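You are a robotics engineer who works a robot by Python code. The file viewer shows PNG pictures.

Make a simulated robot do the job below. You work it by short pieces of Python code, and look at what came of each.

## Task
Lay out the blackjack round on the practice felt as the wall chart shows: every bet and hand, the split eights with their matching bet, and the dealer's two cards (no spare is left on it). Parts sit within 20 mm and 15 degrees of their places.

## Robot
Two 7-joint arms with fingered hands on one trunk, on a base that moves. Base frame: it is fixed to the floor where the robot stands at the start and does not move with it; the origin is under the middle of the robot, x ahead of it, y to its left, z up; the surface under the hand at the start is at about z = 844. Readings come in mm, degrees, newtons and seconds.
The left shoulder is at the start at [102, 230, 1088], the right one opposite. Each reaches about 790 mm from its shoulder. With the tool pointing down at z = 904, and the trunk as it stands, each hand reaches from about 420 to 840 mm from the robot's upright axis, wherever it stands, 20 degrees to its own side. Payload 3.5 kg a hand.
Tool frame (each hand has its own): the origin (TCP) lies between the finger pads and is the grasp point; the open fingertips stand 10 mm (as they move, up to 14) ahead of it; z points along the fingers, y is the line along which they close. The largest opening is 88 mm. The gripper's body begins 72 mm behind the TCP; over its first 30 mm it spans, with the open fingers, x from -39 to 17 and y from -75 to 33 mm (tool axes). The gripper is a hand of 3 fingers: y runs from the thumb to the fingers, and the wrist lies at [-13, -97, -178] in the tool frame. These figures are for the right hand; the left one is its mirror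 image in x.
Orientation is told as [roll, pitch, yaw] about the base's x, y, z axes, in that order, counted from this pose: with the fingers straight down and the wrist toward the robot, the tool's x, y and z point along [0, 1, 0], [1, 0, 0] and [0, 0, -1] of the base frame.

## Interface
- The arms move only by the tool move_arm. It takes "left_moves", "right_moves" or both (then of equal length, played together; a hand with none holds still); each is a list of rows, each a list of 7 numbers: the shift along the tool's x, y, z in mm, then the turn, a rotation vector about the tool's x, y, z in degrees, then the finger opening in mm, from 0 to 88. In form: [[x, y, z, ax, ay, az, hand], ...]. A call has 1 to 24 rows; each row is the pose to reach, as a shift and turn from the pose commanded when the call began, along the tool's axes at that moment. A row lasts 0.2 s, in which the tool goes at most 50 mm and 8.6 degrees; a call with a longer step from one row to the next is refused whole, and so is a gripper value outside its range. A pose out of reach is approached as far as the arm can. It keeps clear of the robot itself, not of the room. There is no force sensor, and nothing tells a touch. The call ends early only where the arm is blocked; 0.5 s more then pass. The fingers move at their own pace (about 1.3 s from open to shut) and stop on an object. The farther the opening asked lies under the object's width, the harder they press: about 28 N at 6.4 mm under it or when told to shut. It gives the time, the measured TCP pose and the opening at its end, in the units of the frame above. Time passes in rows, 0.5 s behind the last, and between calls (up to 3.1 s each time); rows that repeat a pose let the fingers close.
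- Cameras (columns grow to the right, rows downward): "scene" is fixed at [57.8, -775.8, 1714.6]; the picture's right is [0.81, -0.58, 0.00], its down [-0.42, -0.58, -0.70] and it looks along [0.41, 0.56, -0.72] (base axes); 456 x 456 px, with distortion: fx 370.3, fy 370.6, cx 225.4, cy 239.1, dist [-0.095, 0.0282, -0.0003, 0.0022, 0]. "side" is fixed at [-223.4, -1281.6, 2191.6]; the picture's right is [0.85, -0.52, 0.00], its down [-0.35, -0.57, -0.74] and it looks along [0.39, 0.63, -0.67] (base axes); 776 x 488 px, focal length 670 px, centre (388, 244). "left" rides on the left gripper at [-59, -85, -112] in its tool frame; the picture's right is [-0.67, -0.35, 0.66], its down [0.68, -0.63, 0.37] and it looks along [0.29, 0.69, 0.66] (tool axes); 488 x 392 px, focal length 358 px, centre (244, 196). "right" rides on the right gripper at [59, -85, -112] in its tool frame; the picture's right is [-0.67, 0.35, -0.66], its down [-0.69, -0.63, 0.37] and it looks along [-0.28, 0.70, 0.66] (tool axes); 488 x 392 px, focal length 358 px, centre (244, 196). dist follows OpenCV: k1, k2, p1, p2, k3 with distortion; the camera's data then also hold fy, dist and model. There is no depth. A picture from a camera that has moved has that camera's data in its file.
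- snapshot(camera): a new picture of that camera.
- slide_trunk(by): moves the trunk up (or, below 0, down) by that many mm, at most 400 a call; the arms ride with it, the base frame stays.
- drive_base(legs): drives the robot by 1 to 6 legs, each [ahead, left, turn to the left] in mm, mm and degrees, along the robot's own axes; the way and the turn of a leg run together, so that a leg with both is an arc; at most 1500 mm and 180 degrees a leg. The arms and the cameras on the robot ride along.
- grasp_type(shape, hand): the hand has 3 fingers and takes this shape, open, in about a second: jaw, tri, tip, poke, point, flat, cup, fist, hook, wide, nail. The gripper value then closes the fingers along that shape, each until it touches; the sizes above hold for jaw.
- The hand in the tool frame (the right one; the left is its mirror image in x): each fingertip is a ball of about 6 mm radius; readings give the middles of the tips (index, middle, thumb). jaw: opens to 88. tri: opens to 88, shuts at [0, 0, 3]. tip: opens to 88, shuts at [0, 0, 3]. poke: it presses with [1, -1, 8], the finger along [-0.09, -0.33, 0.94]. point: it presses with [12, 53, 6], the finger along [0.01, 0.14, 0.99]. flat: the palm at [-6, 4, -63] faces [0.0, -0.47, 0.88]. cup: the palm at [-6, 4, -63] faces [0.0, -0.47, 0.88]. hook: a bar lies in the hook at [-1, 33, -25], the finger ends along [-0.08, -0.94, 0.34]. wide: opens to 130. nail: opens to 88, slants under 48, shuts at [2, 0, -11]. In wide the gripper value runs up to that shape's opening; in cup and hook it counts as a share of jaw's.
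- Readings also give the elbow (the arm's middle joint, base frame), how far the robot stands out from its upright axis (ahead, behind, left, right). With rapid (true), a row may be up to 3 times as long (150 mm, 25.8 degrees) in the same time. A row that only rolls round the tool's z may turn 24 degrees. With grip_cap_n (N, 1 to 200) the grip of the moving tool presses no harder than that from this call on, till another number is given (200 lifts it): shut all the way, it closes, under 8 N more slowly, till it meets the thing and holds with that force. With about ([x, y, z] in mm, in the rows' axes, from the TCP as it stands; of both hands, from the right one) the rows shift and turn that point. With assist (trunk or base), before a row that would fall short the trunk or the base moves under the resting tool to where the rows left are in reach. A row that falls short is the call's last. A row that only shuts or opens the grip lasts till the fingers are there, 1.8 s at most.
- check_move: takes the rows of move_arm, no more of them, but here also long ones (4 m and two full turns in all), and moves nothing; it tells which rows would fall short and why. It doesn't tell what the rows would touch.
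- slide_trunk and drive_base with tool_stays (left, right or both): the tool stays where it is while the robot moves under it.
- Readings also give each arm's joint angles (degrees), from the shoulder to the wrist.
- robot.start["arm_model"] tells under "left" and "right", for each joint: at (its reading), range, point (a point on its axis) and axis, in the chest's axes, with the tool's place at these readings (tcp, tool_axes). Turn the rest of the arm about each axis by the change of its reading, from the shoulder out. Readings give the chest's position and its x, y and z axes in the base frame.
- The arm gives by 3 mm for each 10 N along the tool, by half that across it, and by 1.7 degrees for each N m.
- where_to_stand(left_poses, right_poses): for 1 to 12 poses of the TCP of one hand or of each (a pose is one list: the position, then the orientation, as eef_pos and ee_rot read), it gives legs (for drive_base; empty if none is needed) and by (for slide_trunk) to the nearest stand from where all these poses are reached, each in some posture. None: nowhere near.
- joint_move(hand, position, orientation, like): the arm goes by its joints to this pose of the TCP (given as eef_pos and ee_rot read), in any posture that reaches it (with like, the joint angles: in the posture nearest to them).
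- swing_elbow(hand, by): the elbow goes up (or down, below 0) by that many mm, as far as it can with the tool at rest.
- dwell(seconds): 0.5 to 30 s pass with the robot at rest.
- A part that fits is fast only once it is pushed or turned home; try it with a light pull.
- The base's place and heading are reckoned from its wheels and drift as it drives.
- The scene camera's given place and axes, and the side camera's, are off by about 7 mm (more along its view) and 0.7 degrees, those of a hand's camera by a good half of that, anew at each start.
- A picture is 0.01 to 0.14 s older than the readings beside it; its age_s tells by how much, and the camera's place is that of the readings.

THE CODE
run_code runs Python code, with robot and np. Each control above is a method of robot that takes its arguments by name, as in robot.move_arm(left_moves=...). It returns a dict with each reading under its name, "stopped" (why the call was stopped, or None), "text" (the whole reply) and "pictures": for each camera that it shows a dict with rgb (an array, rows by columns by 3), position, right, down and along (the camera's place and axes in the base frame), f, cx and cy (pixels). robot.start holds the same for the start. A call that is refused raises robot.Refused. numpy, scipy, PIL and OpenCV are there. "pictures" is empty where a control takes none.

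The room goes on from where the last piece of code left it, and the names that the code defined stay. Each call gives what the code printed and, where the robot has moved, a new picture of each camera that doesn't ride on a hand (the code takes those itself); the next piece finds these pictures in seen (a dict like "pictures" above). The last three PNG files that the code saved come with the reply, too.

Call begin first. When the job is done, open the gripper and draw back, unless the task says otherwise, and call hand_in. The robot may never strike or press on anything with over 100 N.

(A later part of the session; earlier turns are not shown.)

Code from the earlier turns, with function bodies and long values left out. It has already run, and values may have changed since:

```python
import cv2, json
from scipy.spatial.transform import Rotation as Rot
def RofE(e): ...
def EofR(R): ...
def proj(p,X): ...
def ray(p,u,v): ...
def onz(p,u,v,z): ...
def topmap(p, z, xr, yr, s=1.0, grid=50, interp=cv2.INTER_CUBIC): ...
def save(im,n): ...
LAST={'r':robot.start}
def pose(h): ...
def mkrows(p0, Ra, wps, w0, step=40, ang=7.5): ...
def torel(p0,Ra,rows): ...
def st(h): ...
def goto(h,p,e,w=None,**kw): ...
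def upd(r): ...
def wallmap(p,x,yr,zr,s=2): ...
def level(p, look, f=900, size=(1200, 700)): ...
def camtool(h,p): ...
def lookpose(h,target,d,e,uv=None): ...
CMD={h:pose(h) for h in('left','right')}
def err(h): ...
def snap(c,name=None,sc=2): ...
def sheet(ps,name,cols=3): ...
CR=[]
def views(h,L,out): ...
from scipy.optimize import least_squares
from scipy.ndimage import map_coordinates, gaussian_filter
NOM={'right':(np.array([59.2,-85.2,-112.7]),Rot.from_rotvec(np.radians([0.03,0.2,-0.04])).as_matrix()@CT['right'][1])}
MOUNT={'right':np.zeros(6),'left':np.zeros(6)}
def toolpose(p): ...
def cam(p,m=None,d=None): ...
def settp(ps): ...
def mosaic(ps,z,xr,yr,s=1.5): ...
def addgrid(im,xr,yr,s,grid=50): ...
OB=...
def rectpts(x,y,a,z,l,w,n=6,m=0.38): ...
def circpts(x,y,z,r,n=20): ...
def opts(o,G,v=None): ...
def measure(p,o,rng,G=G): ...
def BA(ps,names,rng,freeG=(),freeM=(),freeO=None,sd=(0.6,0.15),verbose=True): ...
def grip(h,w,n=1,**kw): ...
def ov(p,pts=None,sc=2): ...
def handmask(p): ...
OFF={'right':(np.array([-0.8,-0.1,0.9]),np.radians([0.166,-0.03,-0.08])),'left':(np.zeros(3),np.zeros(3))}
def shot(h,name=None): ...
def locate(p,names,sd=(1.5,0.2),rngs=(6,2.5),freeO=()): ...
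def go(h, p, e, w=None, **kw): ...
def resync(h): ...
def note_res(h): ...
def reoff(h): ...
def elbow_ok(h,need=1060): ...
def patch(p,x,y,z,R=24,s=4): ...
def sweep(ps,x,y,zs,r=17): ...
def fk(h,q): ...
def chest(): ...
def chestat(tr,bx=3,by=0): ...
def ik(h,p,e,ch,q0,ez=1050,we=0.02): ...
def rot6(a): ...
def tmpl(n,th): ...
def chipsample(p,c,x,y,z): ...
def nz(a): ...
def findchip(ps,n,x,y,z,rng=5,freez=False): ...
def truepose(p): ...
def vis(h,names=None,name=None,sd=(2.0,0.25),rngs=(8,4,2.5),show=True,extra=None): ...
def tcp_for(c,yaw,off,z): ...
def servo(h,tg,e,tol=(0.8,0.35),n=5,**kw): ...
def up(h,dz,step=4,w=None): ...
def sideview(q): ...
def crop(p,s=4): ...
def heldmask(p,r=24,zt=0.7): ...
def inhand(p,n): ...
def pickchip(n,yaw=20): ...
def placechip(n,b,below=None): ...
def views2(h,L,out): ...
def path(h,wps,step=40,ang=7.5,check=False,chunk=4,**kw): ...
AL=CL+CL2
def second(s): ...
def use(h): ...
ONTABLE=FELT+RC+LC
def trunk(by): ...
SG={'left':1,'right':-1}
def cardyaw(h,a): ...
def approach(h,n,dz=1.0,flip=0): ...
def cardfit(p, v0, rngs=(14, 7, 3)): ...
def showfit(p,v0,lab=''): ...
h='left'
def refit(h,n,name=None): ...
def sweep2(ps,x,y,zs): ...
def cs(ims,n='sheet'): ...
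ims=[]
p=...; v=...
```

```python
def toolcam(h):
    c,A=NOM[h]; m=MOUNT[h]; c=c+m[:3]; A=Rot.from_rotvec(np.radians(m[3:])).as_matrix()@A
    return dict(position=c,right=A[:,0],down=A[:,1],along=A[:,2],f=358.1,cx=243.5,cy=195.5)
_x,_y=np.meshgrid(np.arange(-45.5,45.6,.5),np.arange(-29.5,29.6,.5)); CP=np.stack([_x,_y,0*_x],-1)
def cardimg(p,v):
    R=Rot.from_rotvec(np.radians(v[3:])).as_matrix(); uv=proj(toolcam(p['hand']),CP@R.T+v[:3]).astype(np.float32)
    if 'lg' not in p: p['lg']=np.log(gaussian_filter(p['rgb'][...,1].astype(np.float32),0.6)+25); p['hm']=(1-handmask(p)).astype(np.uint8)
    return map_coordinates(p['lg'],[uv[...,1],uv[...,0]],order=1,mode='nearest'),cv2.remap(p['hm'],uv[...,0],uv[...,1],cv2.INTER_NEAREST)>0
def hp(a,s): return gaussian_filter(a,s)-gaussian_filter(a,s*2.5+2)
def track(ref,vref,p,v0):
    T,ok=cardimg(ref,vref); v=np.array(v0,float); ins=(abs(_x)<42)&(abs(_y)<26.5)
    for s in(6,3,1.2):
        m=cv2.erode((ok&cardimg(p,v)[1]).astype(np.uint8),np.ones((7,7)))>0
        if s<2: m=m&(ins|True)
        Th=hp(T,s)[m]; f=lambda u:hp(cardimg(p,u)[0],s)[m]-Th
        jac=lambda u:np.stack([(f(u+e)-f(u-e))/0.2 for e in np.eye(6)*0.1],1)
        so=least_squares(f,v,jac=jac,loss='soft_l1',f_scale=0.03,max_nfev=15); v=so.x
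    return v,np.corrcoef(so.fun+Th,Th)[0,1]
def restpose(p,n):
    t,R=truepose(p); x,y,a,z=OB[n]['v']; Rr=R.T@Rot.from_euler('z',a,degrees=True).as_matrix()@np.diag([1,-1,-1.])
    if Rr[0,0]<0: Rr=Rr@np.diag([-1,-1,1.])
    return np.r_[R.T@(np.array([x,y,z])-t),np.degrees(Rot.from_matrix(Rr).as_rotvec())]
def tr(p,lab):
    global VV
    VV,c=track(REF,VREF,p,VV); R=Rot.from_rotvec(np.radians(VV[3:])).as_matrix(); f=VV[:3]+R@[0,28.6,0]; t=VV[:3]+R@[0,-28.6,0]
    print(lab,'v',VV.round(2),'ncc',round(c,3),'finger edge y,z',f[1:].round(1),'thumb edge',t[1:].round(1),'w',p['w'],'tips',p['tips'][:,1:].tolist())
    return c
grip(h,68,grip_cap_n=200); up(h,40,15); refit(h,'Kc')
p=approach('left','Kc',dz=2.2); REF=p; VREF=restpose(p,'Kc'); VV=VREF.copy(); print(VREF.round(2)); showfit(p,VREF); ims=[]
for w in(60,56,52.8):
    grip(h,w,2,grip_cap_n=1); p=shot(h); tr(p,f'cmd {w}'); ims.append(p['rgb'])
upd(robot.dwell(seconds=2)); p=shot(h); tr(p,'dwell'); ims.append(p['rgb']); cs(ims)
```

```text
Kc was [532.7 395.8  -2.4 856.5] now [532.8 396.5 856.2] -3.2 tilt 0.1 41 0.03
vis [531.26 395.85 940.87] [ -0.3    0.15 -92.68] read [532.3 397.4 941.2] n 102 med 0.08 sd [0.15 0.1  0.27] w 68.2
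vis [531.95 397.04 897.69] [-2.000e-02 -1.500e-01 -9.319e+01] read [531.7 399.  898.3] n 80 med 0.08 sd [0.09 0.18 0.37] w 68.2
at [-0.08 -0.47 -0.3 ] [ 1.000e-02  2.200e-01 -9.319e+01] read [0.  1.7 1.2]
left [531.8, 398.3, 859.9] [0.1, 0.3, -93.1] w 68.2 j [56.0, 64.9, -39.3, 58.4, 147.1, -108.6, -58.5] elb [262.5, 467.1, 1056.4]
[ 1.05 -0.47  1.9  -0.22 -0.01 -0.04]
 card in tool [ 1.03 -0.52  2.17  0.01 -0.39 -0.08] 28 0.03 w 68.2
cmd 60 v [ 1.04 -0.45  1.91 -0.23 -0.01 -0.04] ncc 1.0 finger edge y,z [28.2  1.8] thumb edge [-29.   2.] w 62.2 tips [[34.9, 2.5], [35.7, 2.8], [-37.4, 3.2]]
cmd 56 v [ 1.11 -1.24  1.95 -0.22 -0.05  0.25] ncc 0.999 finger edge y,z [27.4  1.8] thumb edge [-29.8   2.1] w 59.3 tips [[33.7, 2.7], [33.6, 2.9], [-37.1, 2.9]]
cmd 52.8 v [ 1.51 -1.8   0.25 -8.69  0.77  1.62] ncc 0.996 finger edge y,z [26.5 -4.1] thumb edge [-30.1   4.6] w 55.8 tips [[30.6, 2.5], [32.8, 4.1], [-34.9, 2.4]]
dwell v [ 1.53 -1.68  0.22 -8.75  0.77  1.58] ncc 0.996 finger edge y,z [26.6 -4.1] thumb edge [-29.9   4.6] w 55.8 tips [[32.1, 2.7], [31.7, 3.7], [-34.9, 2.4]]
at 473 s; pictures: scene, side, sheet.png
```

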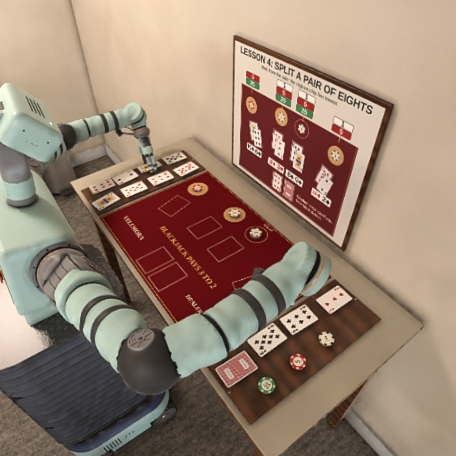

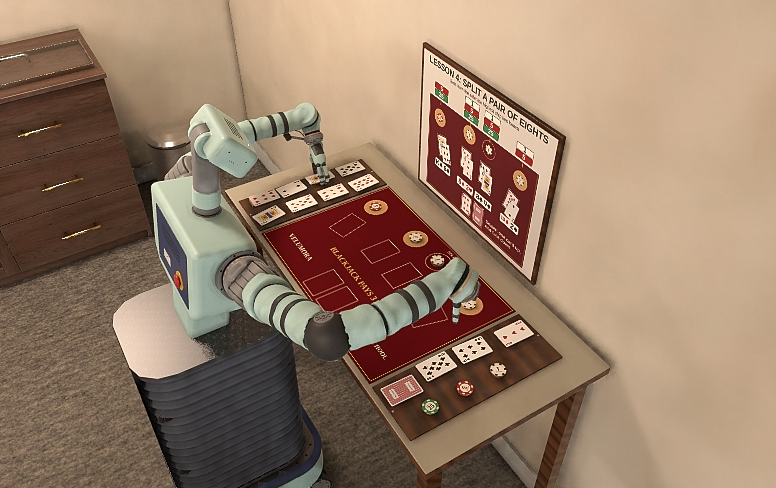

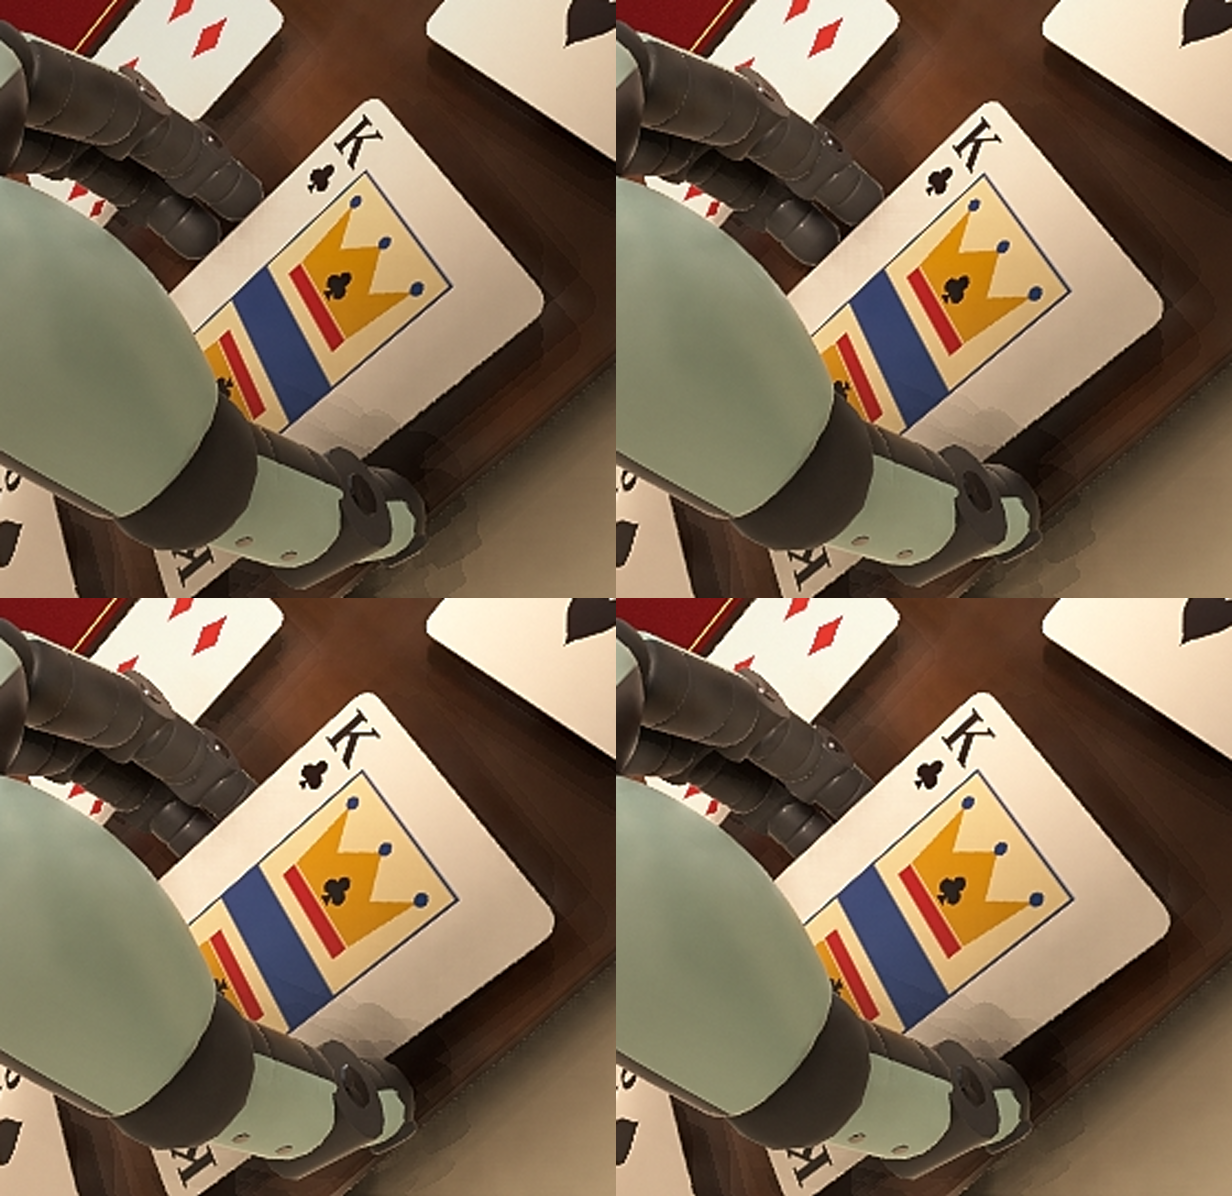

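```python
ims=[]; z0=None
for i in range(4):
    up(h,1.5,1.5); p=shot(h); locate(p,[k for k in ONTABLE if k!='Kc']); t,R=truepose(p); print('tcp',t.round(2),'block level in tool',round(t[2]-856.5,2)); tr(p,f'up{i}'); ims.append(p['rgb'])
cs(ims)
```

```text
tcp [531.5  396.02 859.99] block level in tool 3.49
up0 v [ 1.64 -2.15  2.33 -6.36  0.55  1.64] ncc 0.996 finger edge y,z [26.3 -0.8] thumb edge [-30.6   5.5] w 55.8 tips [[32.1, 2.7], [31.7, 3.7], [-34.9, 2.4]]
tcp [531.81 396.14 861.05] block level in tool 4.55
up1 v [ 1.38 -2.65  3.78 -4.64  0.43  1.97] ncc 0.996 finger edge y,z [25.8  1.5] thumb edge [-31.1   6.1] w 55.8 tips [[32.1, 2.7], [31.7, 3.7], [-34.9, 2.4]]
tcp [531.64 395.8  862.57] block level in tool 6.07
up2 v [ 1.49 -2.96  6.02 -0.9   0.12  2.01] ncc 0.996 finger edge y,z [25.6  5.6] thumb edge [-31.5   6.5] w 55.8 tips [[32.1, 2.7], [31.7, 3.7], [-34.9, 2.4]]
tcp [531.81 396.03 863.61] block level in tool 7.11
up3 v [ 1.34 -2.75  7.09 -0.14  0.07  2.  ] ncc 0.996 finger edge y,z [25.8  7. ] thumb edge [-31.3   7.2] w 55.8 tips [[32.1, 2.7], [31.7, 3.7], [-34.9, 2.4]]
at 475 s; pictures: scene, side, sheet.png
```

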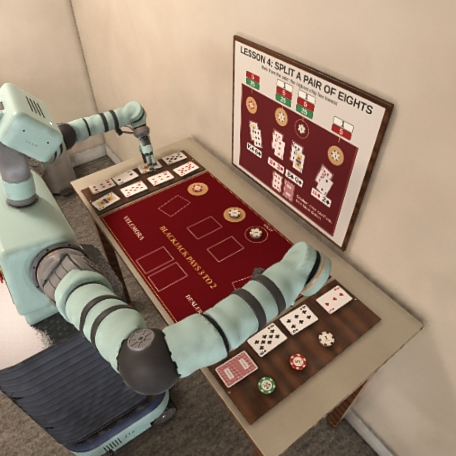

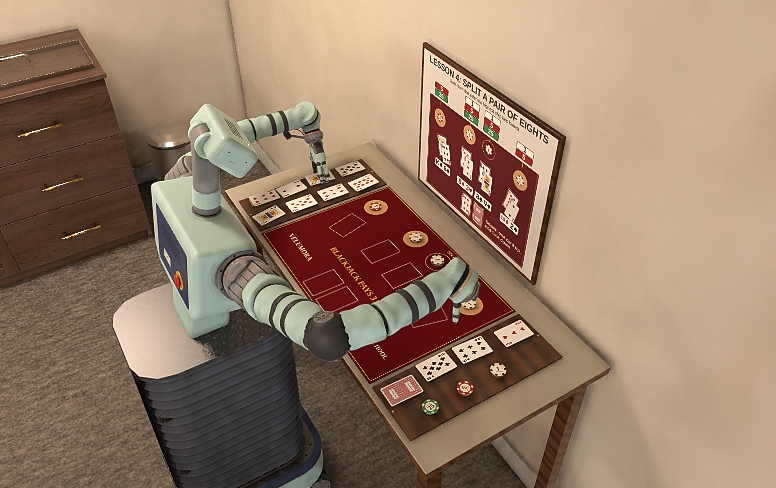

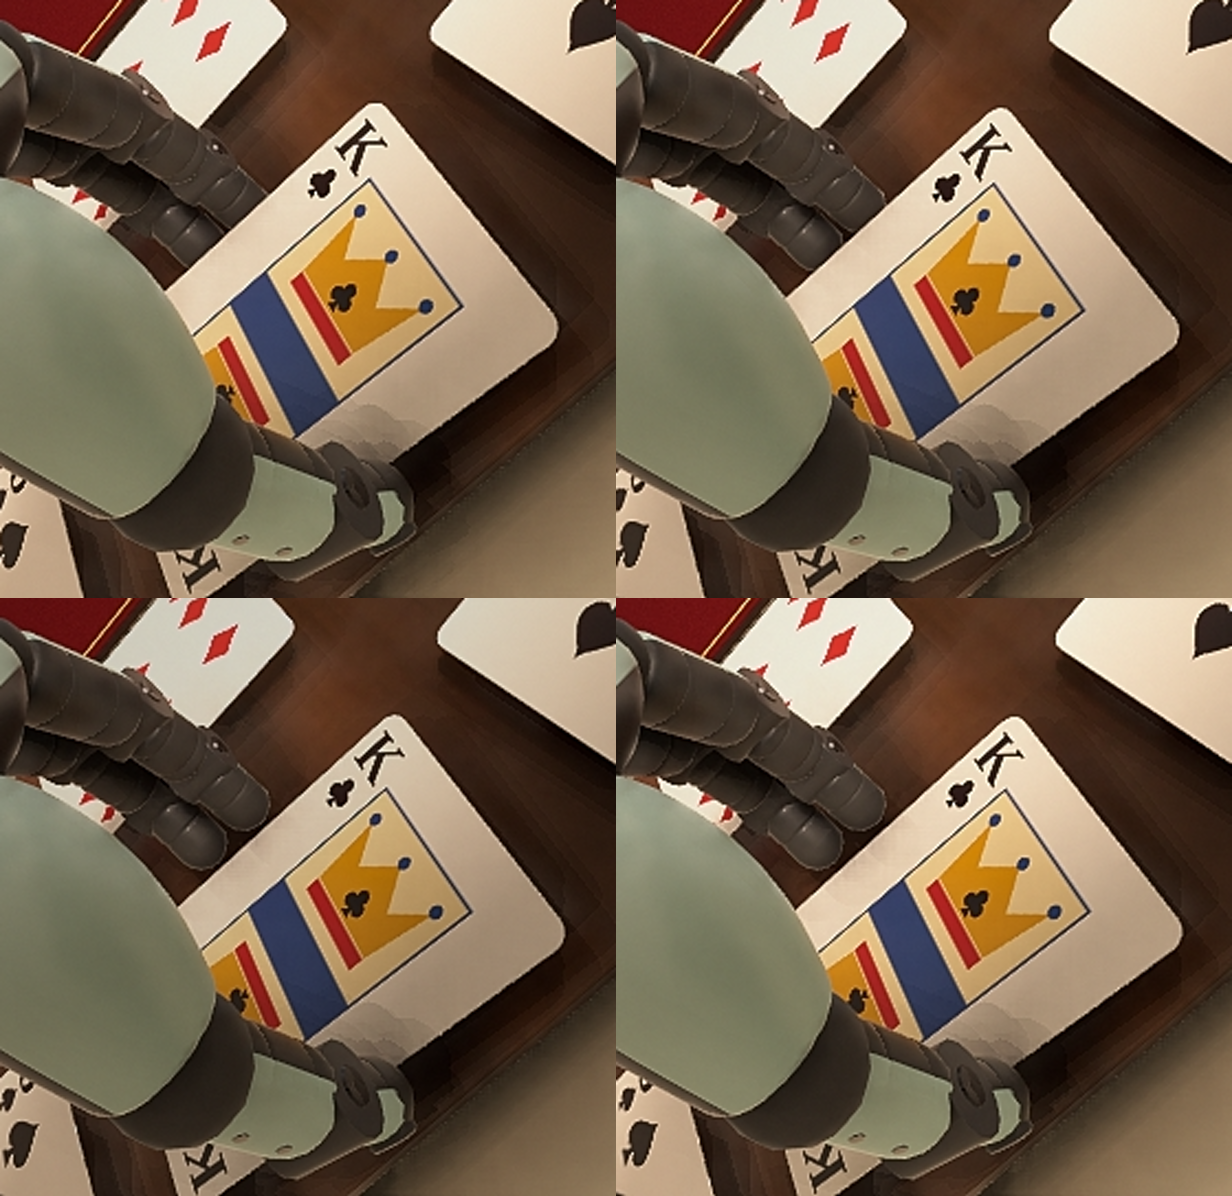

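```python
def cardR(h,a,rx,flip=0,ry=0):   # hand orientation for which the flat card has roll rx in the tool frame
    return RofE([0,0,cardyaw(h,a)+flip])@Rot.from_rotvec(np.radians([-rx,-ry,0])).as_matrix()
def approach2(h,n,zc,rx,yc=-1.3,w=68,a=None,flip=0,high=True,ry=0):
    use(h); x,y,a0,z=OB[n]['v']; R=cardR(h,a0 if a is None else a,rx,flip,ry); tg=np.array([x,y,z])-R@np.array([1.0*SG[h],yc,zc])
    if high:
        if CMD[h][0][2]<930: up(h,940-CMD[h][0][2],25)
        go(h,[tg[0],tg[1],940],R,w,grip_cap_n=200); elbow_ok(h,1075); vis(h,rngs=(12,7,3),show=False)
    go(h,tg+[0,0,40],R,w,step=16,grip_cap_n=200); vis(h,show=False)
    go(h,tg+[0,0,15],R,step=13); vis(h,show=False)
    go(h,tg+[0,0,3],R,step=6); vis(h,show=False)
    p=servo(h,tg,R,tol=(0.9,0.15),n=7,show=False)
    global REF,VREF,VV
    REF=p; VREF=restpose(p,n); VV=VREF.copy(); print('rest pose in tool',VREF.round(2),'cardfit',cardfit(p,VREF)[0].round(2),'elbow',LAST['r'][h+'_elbow'][2])
    return p
grip(h,72,grip_cap_n=200); up(h,40,15); refit(h,'Kc')
p=approach2('left','Kc',2.5,1.55,yc=-5,w=73,a=-2,high=False); ims=[]
for w in(60,56,52.8):
    grip(h,w,2,grip_cap_n=1); p=shot(h); tr(p,f'cmd {w}'); ims.append(p['rgb'])
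upd(robot.dwell(seconds=2)); p=shot(h); tr(p,'dwell'); ims.append(p['rgb']); cs(ims)
```

```text
Kc was [532.8 396.5  -3.2 856.5] now [533.3 398.5 855.7] -5.3 tilt 0.3 41 0.02
rest pose in tool [ 0.97 -5.1   2.62  1.52  0.03  3.59] cardfit [ 0.99 -5.01  2.85  1.57  0.07  3.57] elbow 1055.8
cmd 60 v [ 1.07 -1.63  2.74  1.47 -0.01  2.09] ncc 0.996 finger edge y,z [26.9  3.5] thumb edge [-30.2   2. ] w 59.5 tips [[35.7, 2.7], [36.0, 2.7], [-36.0, 3.6]]
cmd 56 v [ 1.11 -0.25  2.79  1.49 -0.    1.26] ncc 0.996 finger edge y,z [28.3  3.5] thumb edge [-28.8   2. ] w 56.8 tips [[34.1, 2.4], [33.5, 2.8], [-35.4, 3.0]]
cmd 52.8 v [ 1.12 -0.27  2.81  1.52 -0.01  1.25] ncc 0.996 finger edge y,z [28.3  3.6] thumb edge [-28.9   2. ] w 55.7 tips [[33.0, 3.4], [33.5, 2.8], [-34.3, 3.1]]
dwell v [ 1.05 -0.28  2.88  1.54 -0.03  1.01] ncc 0.996 finger edge y,z [28.3  3.6] thumb edge [-28.9   2.1] w 54.6 tips [[33.0, 3.4], [33.5, 2.8], [-34.3, 3.1]]
at 485 s; pictures: scene, side, sheet.png
```

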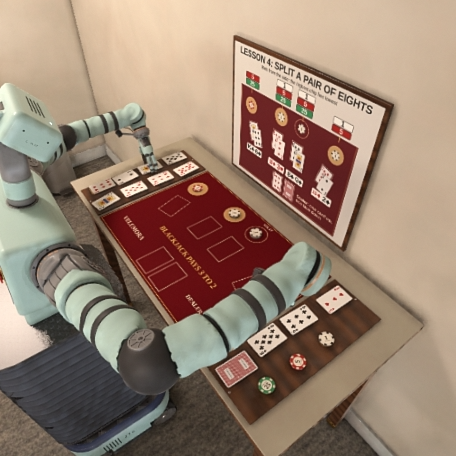

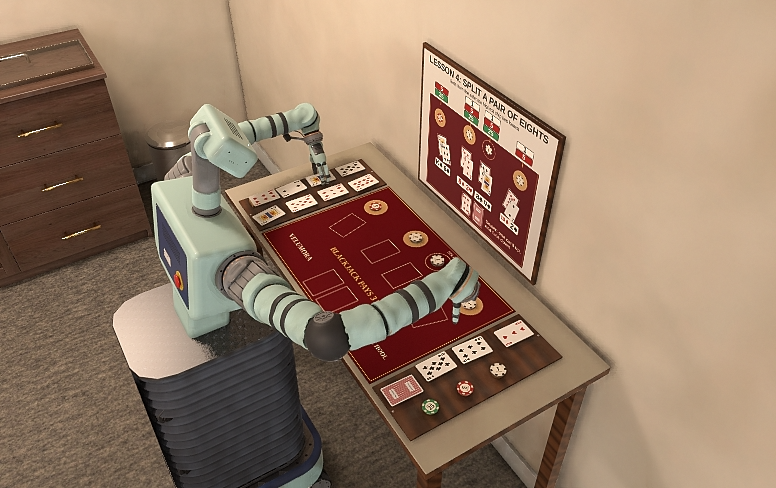

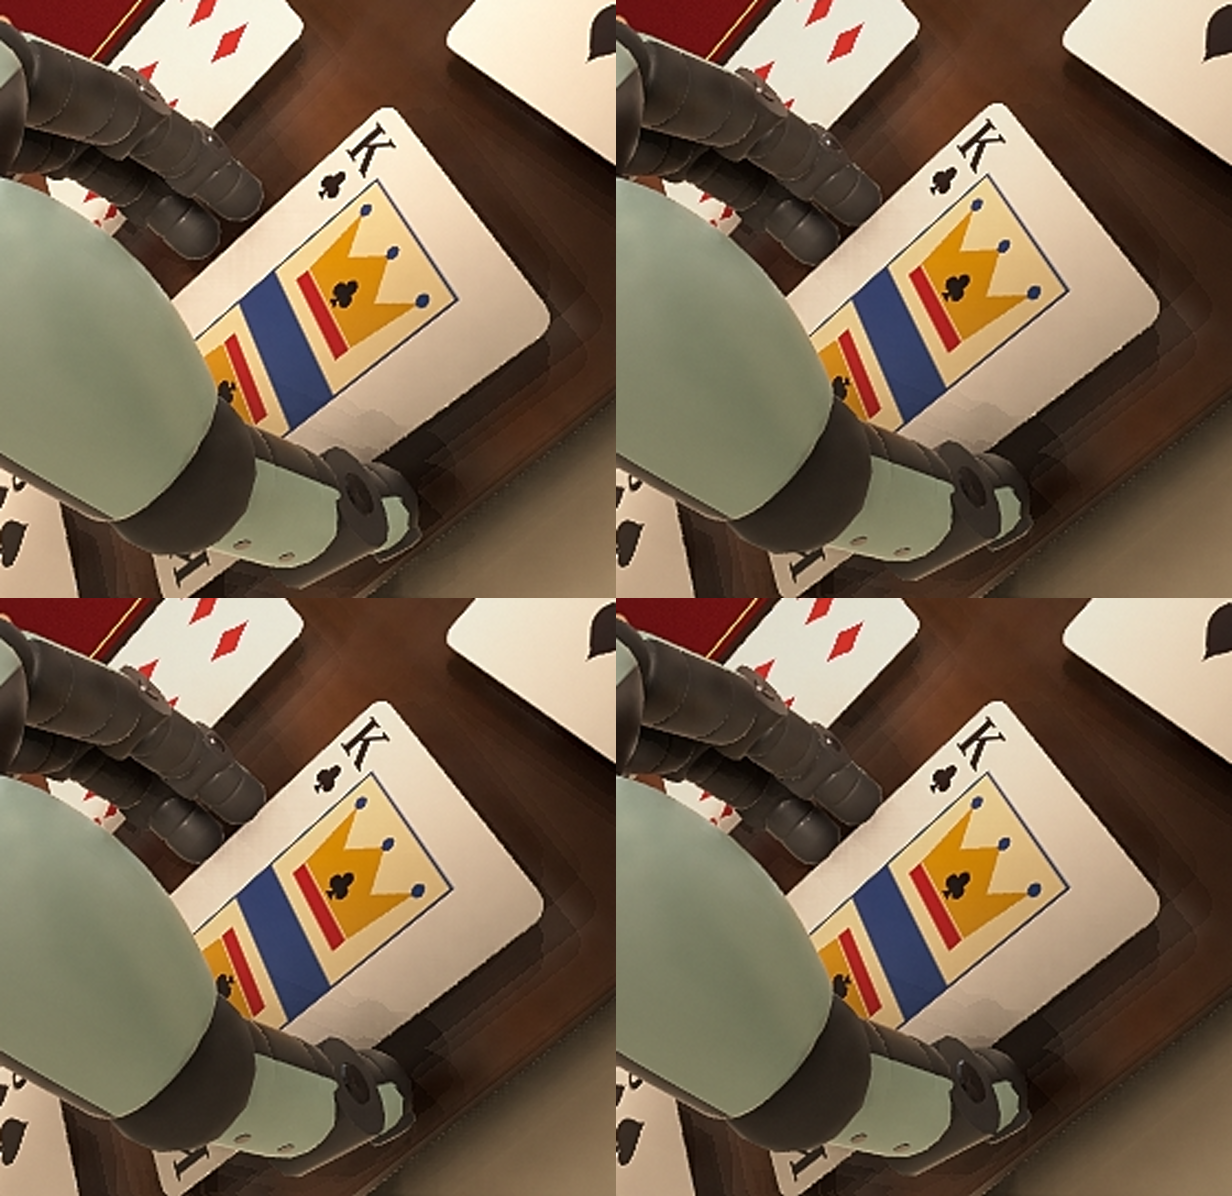

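```python
ims=[]
def lvl(p,n):
    locate(p,[k for k in ONTABLE if k!=n]); t,R=truepose(p); return round(t[2]-OB[n]['v'][3],2)
for i in range(3):
    up(h,1.5,1.5); p=shot(h); tr(p,f'up{i} block level {lvl(p,"Kc")}'); ims.append(p['rgb'])
upd(robot.dwell(seconds=5)); p=shot(h); tr(p,'dwell'); ims.append(p['rgb']); cs(ims)
```

```text
up0 block level 4.57 v [ 1.58 -0.24  4.65  1.49 -0.02  0.88] ncc 0.995 finger edge y,z [28.3  5.4] thumb edge [-28.8   3.9] w 53.9 tips [[31.4, 2.4], [33.7, 1.6], [-34.3, 3.1]]
up1 block level 5.71 v [1.53 0.62 5.85 1.5  0.01 0.78] ncc 0.994 finger edge y,z [29.2  6.6] thumb edge [-28.    5.1] w 51.7 tips [[31.4, 2.4], [33.7, 1.6], [-32.8, 3.0]]
up2 block level 7.27 v [1.6  0.62 7.33 1.44 0.01 0.68] ncc 0.994 finger edge y,z [29.2  8. ] thumb edge [-28.    6.6] w 51.2 tips [[30.8, 2.9], [32.4, 3.2], [-31.8, 2.7]]
dwell v [ 1.58  0.66  7.26  1.48 -0.    0.68] ncc 0.994 finger edge y,z [29.2  8. ] thumb edge [-27.9   6.5] w 52.4 tips [[32.3, 2.6], [32.4, 3.2], [-32.1, 3.1]]
at 492 s; pictures: scene, side, sheet.png
```

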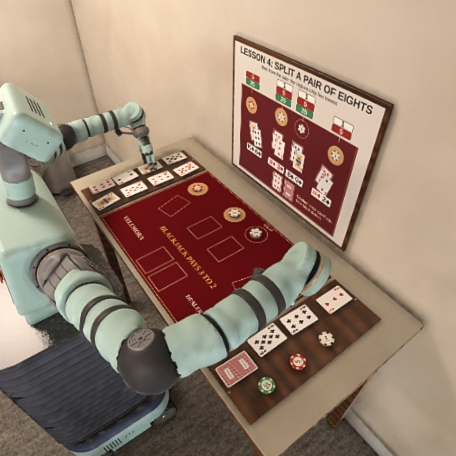

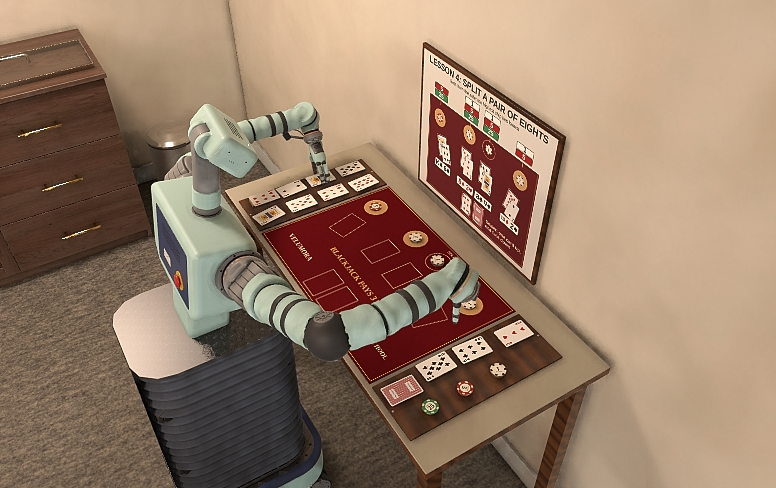

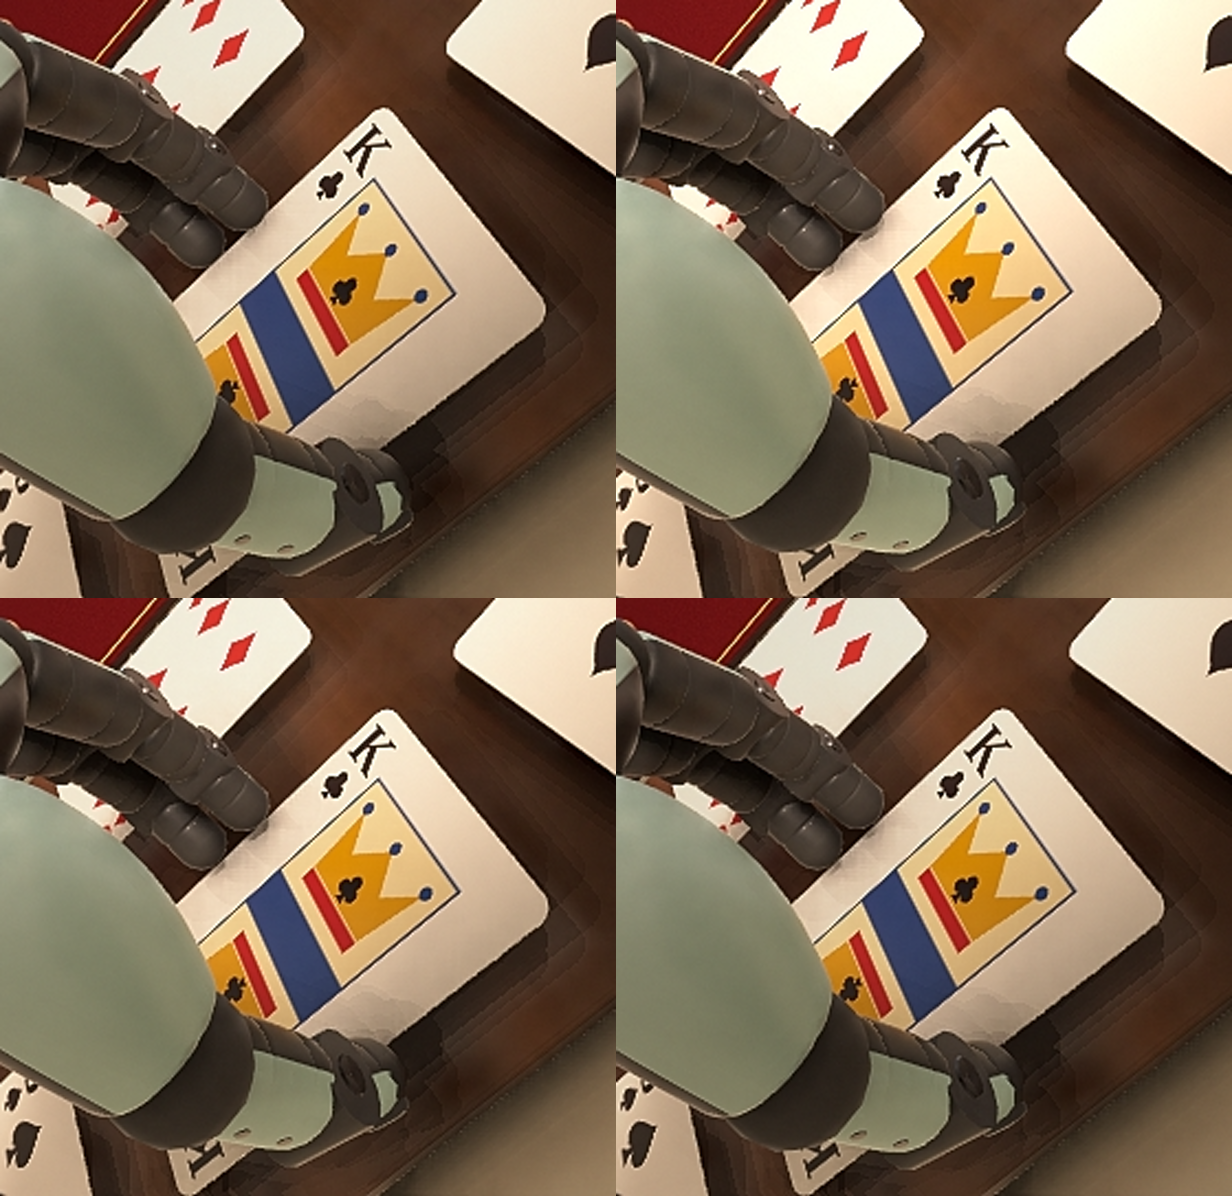

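```python
grip(h,68,grip_cap_n=200); up(h,35,15); refit(h,'Kc')
p=approach2('left','Kc',2.2,1.2,yc=-0.5,w=65,high=False); ims=[]
grip(h,50.5,1,grip_cap_n=8); p=shot(h); tr(p,'closed'); ims.append(p['rgb'])
upd(robot.dwell(seconds=1)); p=shot(h); tr(p,'dwell'); ims.append(p['rgb']); cs(ims)
```

```text
Kc was [533.3 398.5  -5.3 856.5] now [532.7 393.9 858. ] -2.2 tilt 1.1 40 0.03
rest pose in tool [ 1.17 -0.37  1.64  0.98  0.02 -0.08] cardfit [ 1.15 -0.23  1.51  1.47 -0.34 -0.14] elbow 1056.9
closed v [ 1.21 -0.08  2.03  1.05 -0.01 -1.18] ncc 0.999 finger edge y,z [28.5  2.6] thumb edge [-28.7   1.5] w 53.0 tips [[34.6, 4.0], [33.1, 2.7], [-32.3, 2.1]]
dwell v [ 1.12 -0.89  5.69  1.11 -0.15 -1.27] ncc 0.998 finger edge y,z [27.7  6.2] thumb edge [-29.5   5.1] w 43.5 tips [[28.3, 3.4], [28.2, 3.3], [-25.6, 1.8]]
at 501 s; pictures: scene, side, sheet.png
```

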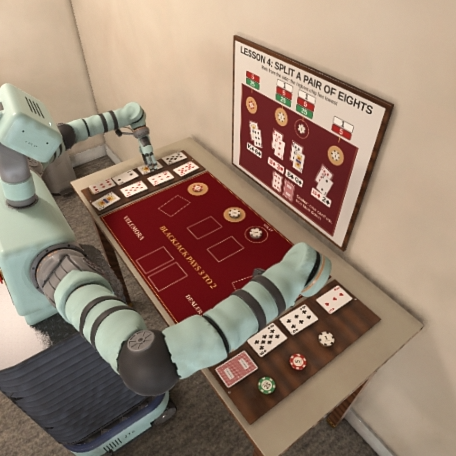

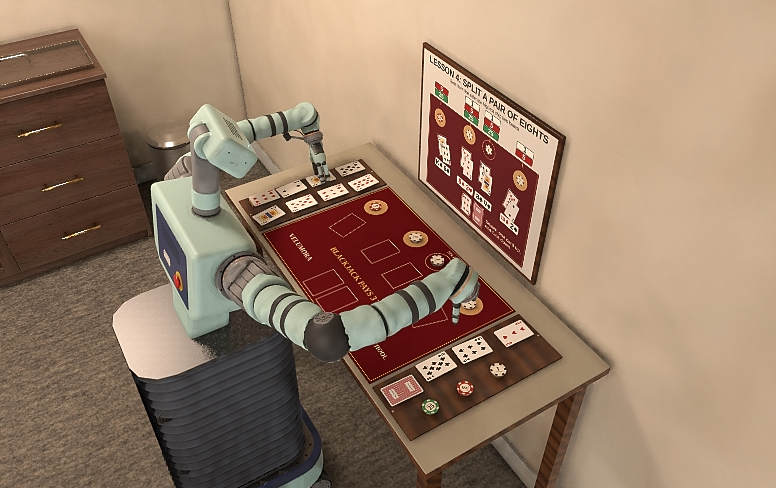

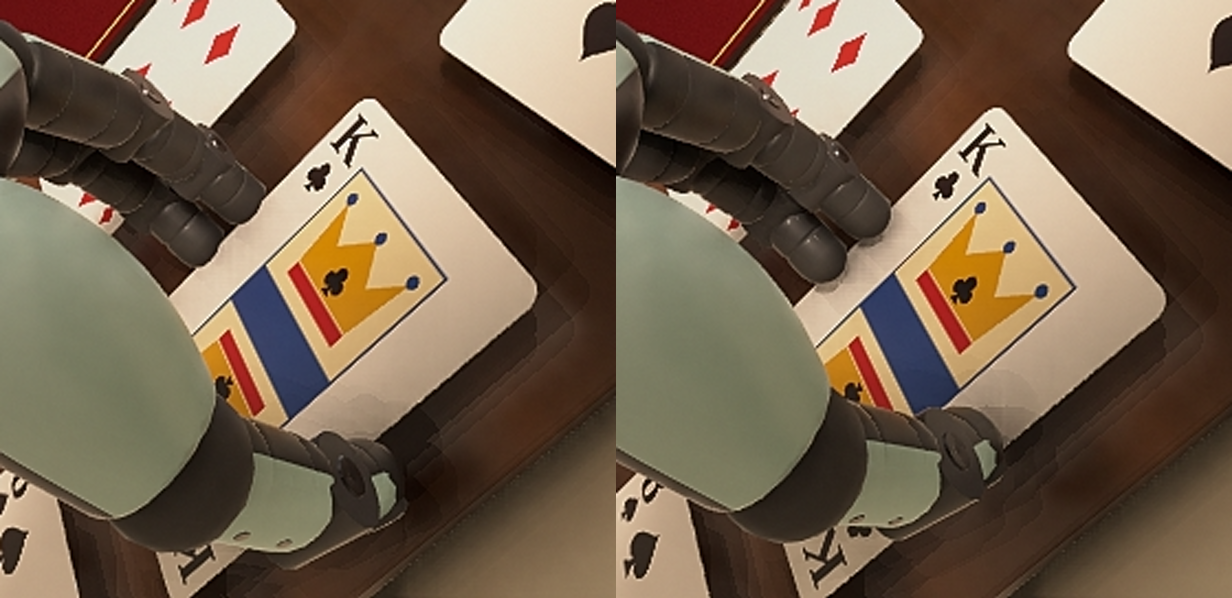

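```python
up(h,6,3,w=None); grip(h,68,grip_cap_n=200); up(h,35,15); refit(h,'Kc','l1')
p=approach2('left','Kc',-0.6,1.5,yc=-1.0,w=67,high=False); ims=[]
for w in(60,56,52.8):
    grip(h,w,2,grip_cap_n=1); p=shot(h); tr(p,f'cmd {w}'); ims.append(p['rgb'])
upd(robot.dwell(seconds=2)); p=shot(h); tr(p,'dwell'); ims.append(p['rgb']); cs(ims)
```

```text
Kc was [532.7 393.9  -2.2 856.5] now [532.9 393.6 856.6] -0.8 tilt 0.5 41 0.04
rest pose in tool [ 1.06 -0.14 -0.65  1.53  0.01 -0.  ] cardfit [ 1.08 -0.2  -0.64  1.77 -0.06 -0.02] elbow 1054.6
cmd 60 v [ 1.09 -0.44 -0.29  1.59 -0.   -0.06] ncc 0.998 finger edge y,z [28.2  0.5] thumb edge [-29.   -1.1] w 59.9 tips [[36.0, 2.4], [36.9, 3.0], [-35.5, 1.8]]
cmd 56 v [ 1.07 -0.25 -0.33  1.66 -0.07 -0.18] ncc 0.999 finger edge y,z [28.3  0.5] thumb edge [-28.8  -1.2] w 56.5 tips [[34.6, 4.0], [34.5, 2.7], [-35.7, 1.6]]
cmd 52.8 v [ 2.37 -1.12 -4.86 11.03 -3.07  2.15] ncc 0.996 finger edge y,z [26.9  0.6] thumb edge [-29.2 -10.3] w 52.8 tips [[33.6, 3.2], [32.4, 2.9], [-33.1, 1.0]]
dwell v [ 2.15 -1.83 -5.35 15.5  -0.57  1.82] ncc 0.994 finger edge y,z [25.7  2.3] thumb edge [-29.4 -13. ] w 51.4 tips [[31.5, 2.9], [31.7, 3.4], [-32.1, 2.7]]
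at 513 s; pictures: scene, side, l1.png, sheet.png
```

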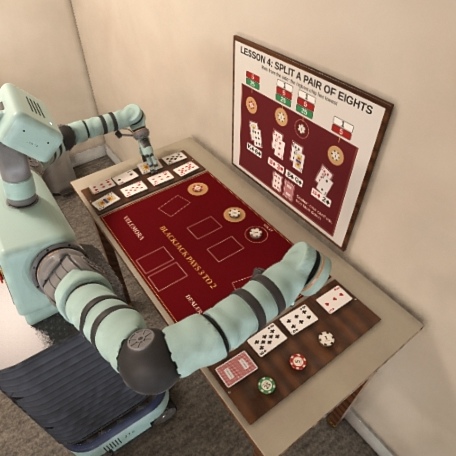

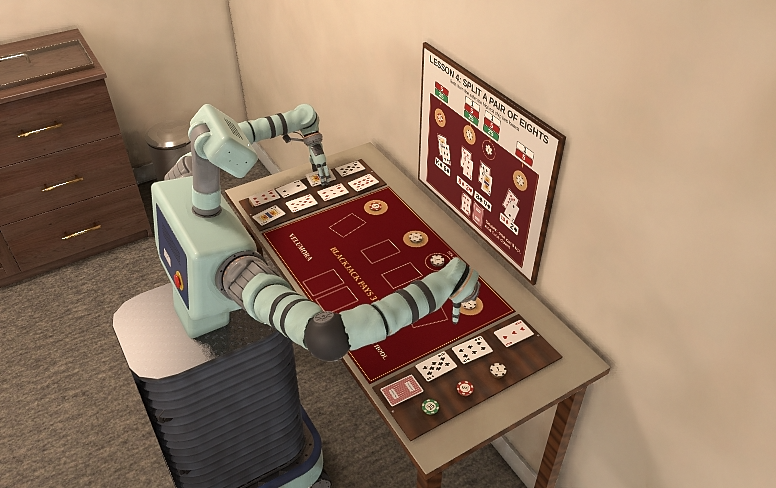

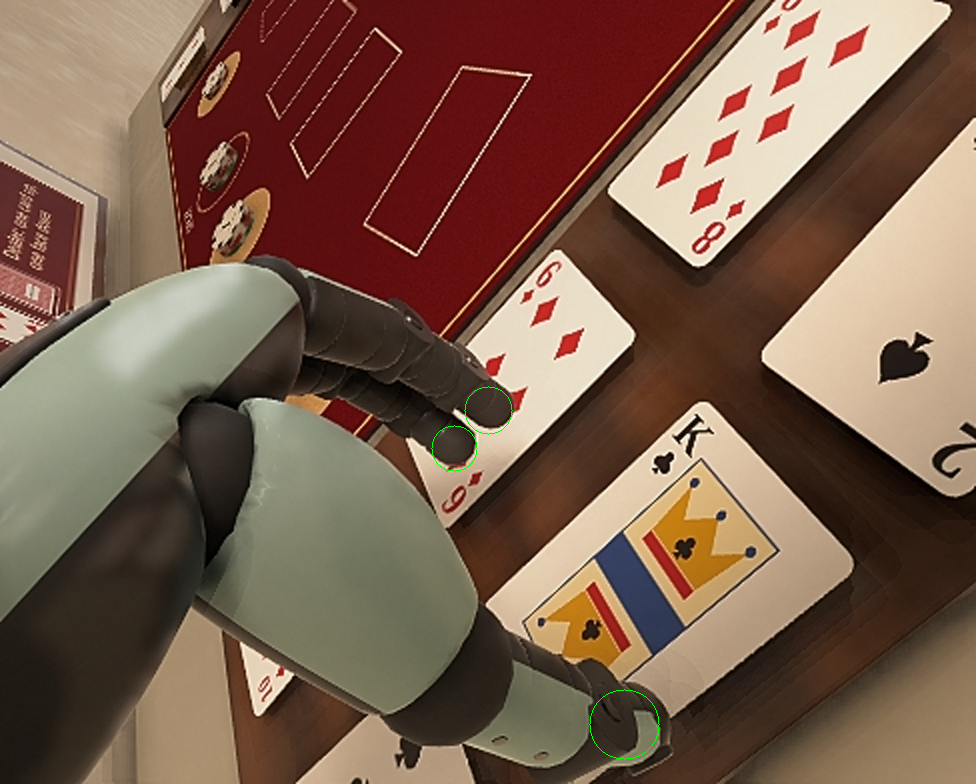

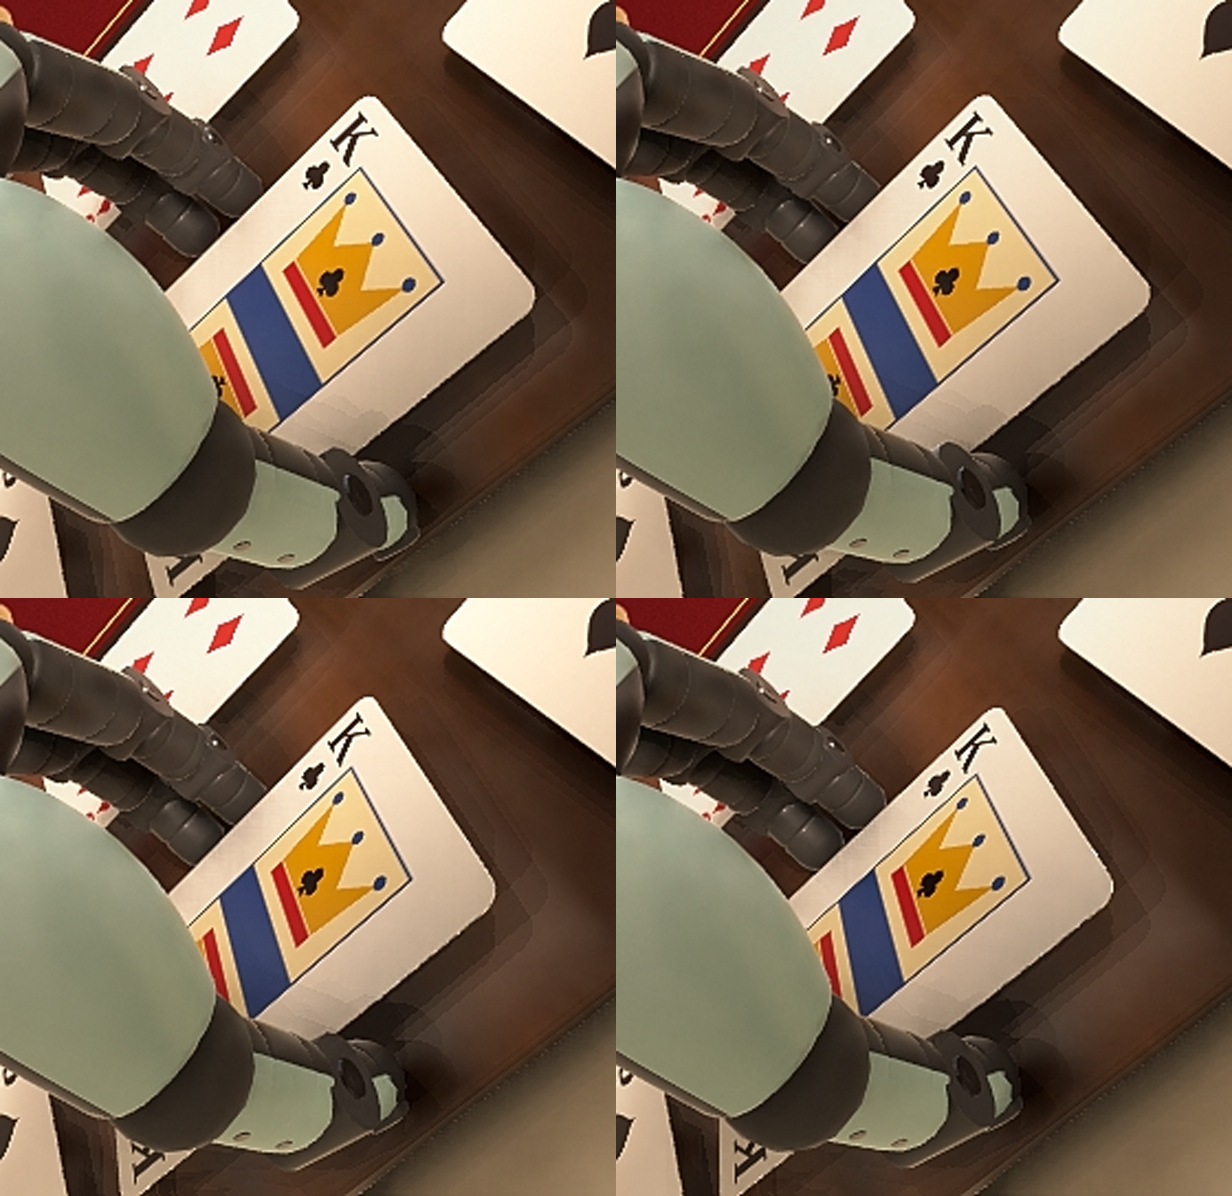

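```python
upd(robot.dwell(seconds=3)); p=shot(h); tr(p,'dwell'); ims=[p['rgb']]
up(h,1.5,1.5); p=shot(h); tr(p,f'up block level {lvl(p,"Kc")}'); ims.append(p['rgb'])
up(h,-1.0,1.5); grip(h,56,2); p=shot(h); tr(p,'56'); ims.append(p['rgb'])
grip(h,66,2); p=shot(h); tr(p,'66'); ims.append(p['rgb']); cs(ims)
```

```text
dwell v [ 2.15 -1.82 -5.34 15.5  -0.56  1.82] ncc 0.994 finger edge y,z [25.7  2.3] thumb edge [-29.4 -13. ] w 51.4 tips [[31.5, 2.9], [31.7, 3.4], [-32.1, 2.7]]
up block level 1.25 v [ 2.16 -1.36 -3.59 15.5  -0.47  1.06] ncc 0.994 finger edge y,z [26.2  4. ] thumb edge [-28.9 -11.2] w 51.4 tips [[31.5, 2.9], [31.7, 3.4], [-32.1, 2.7]]
56 v [ 0.7  -0.88 -1.97  6.8  -0.16  0.03] ncc 0.998 finger edge y,z [27.5  1.4] thumb edge [-29.3  -5.4] w 55.0 tips [[33.8, 3.1], [33.7, 2.9], [-34.3, 2.0]]
66 v [ 0.74 -0.23 -0.24  1.62 -0.05  0.52] ncc 0.999 finger edge y,z [28.4  0.6] thumb edge [-28.8  -1.1] w 65.2 tips [[38.0, 3.5], [38.9, 3.1], [-40.3, 2.2]]
at 518 s; pictures: scene, side, sheet.png
```

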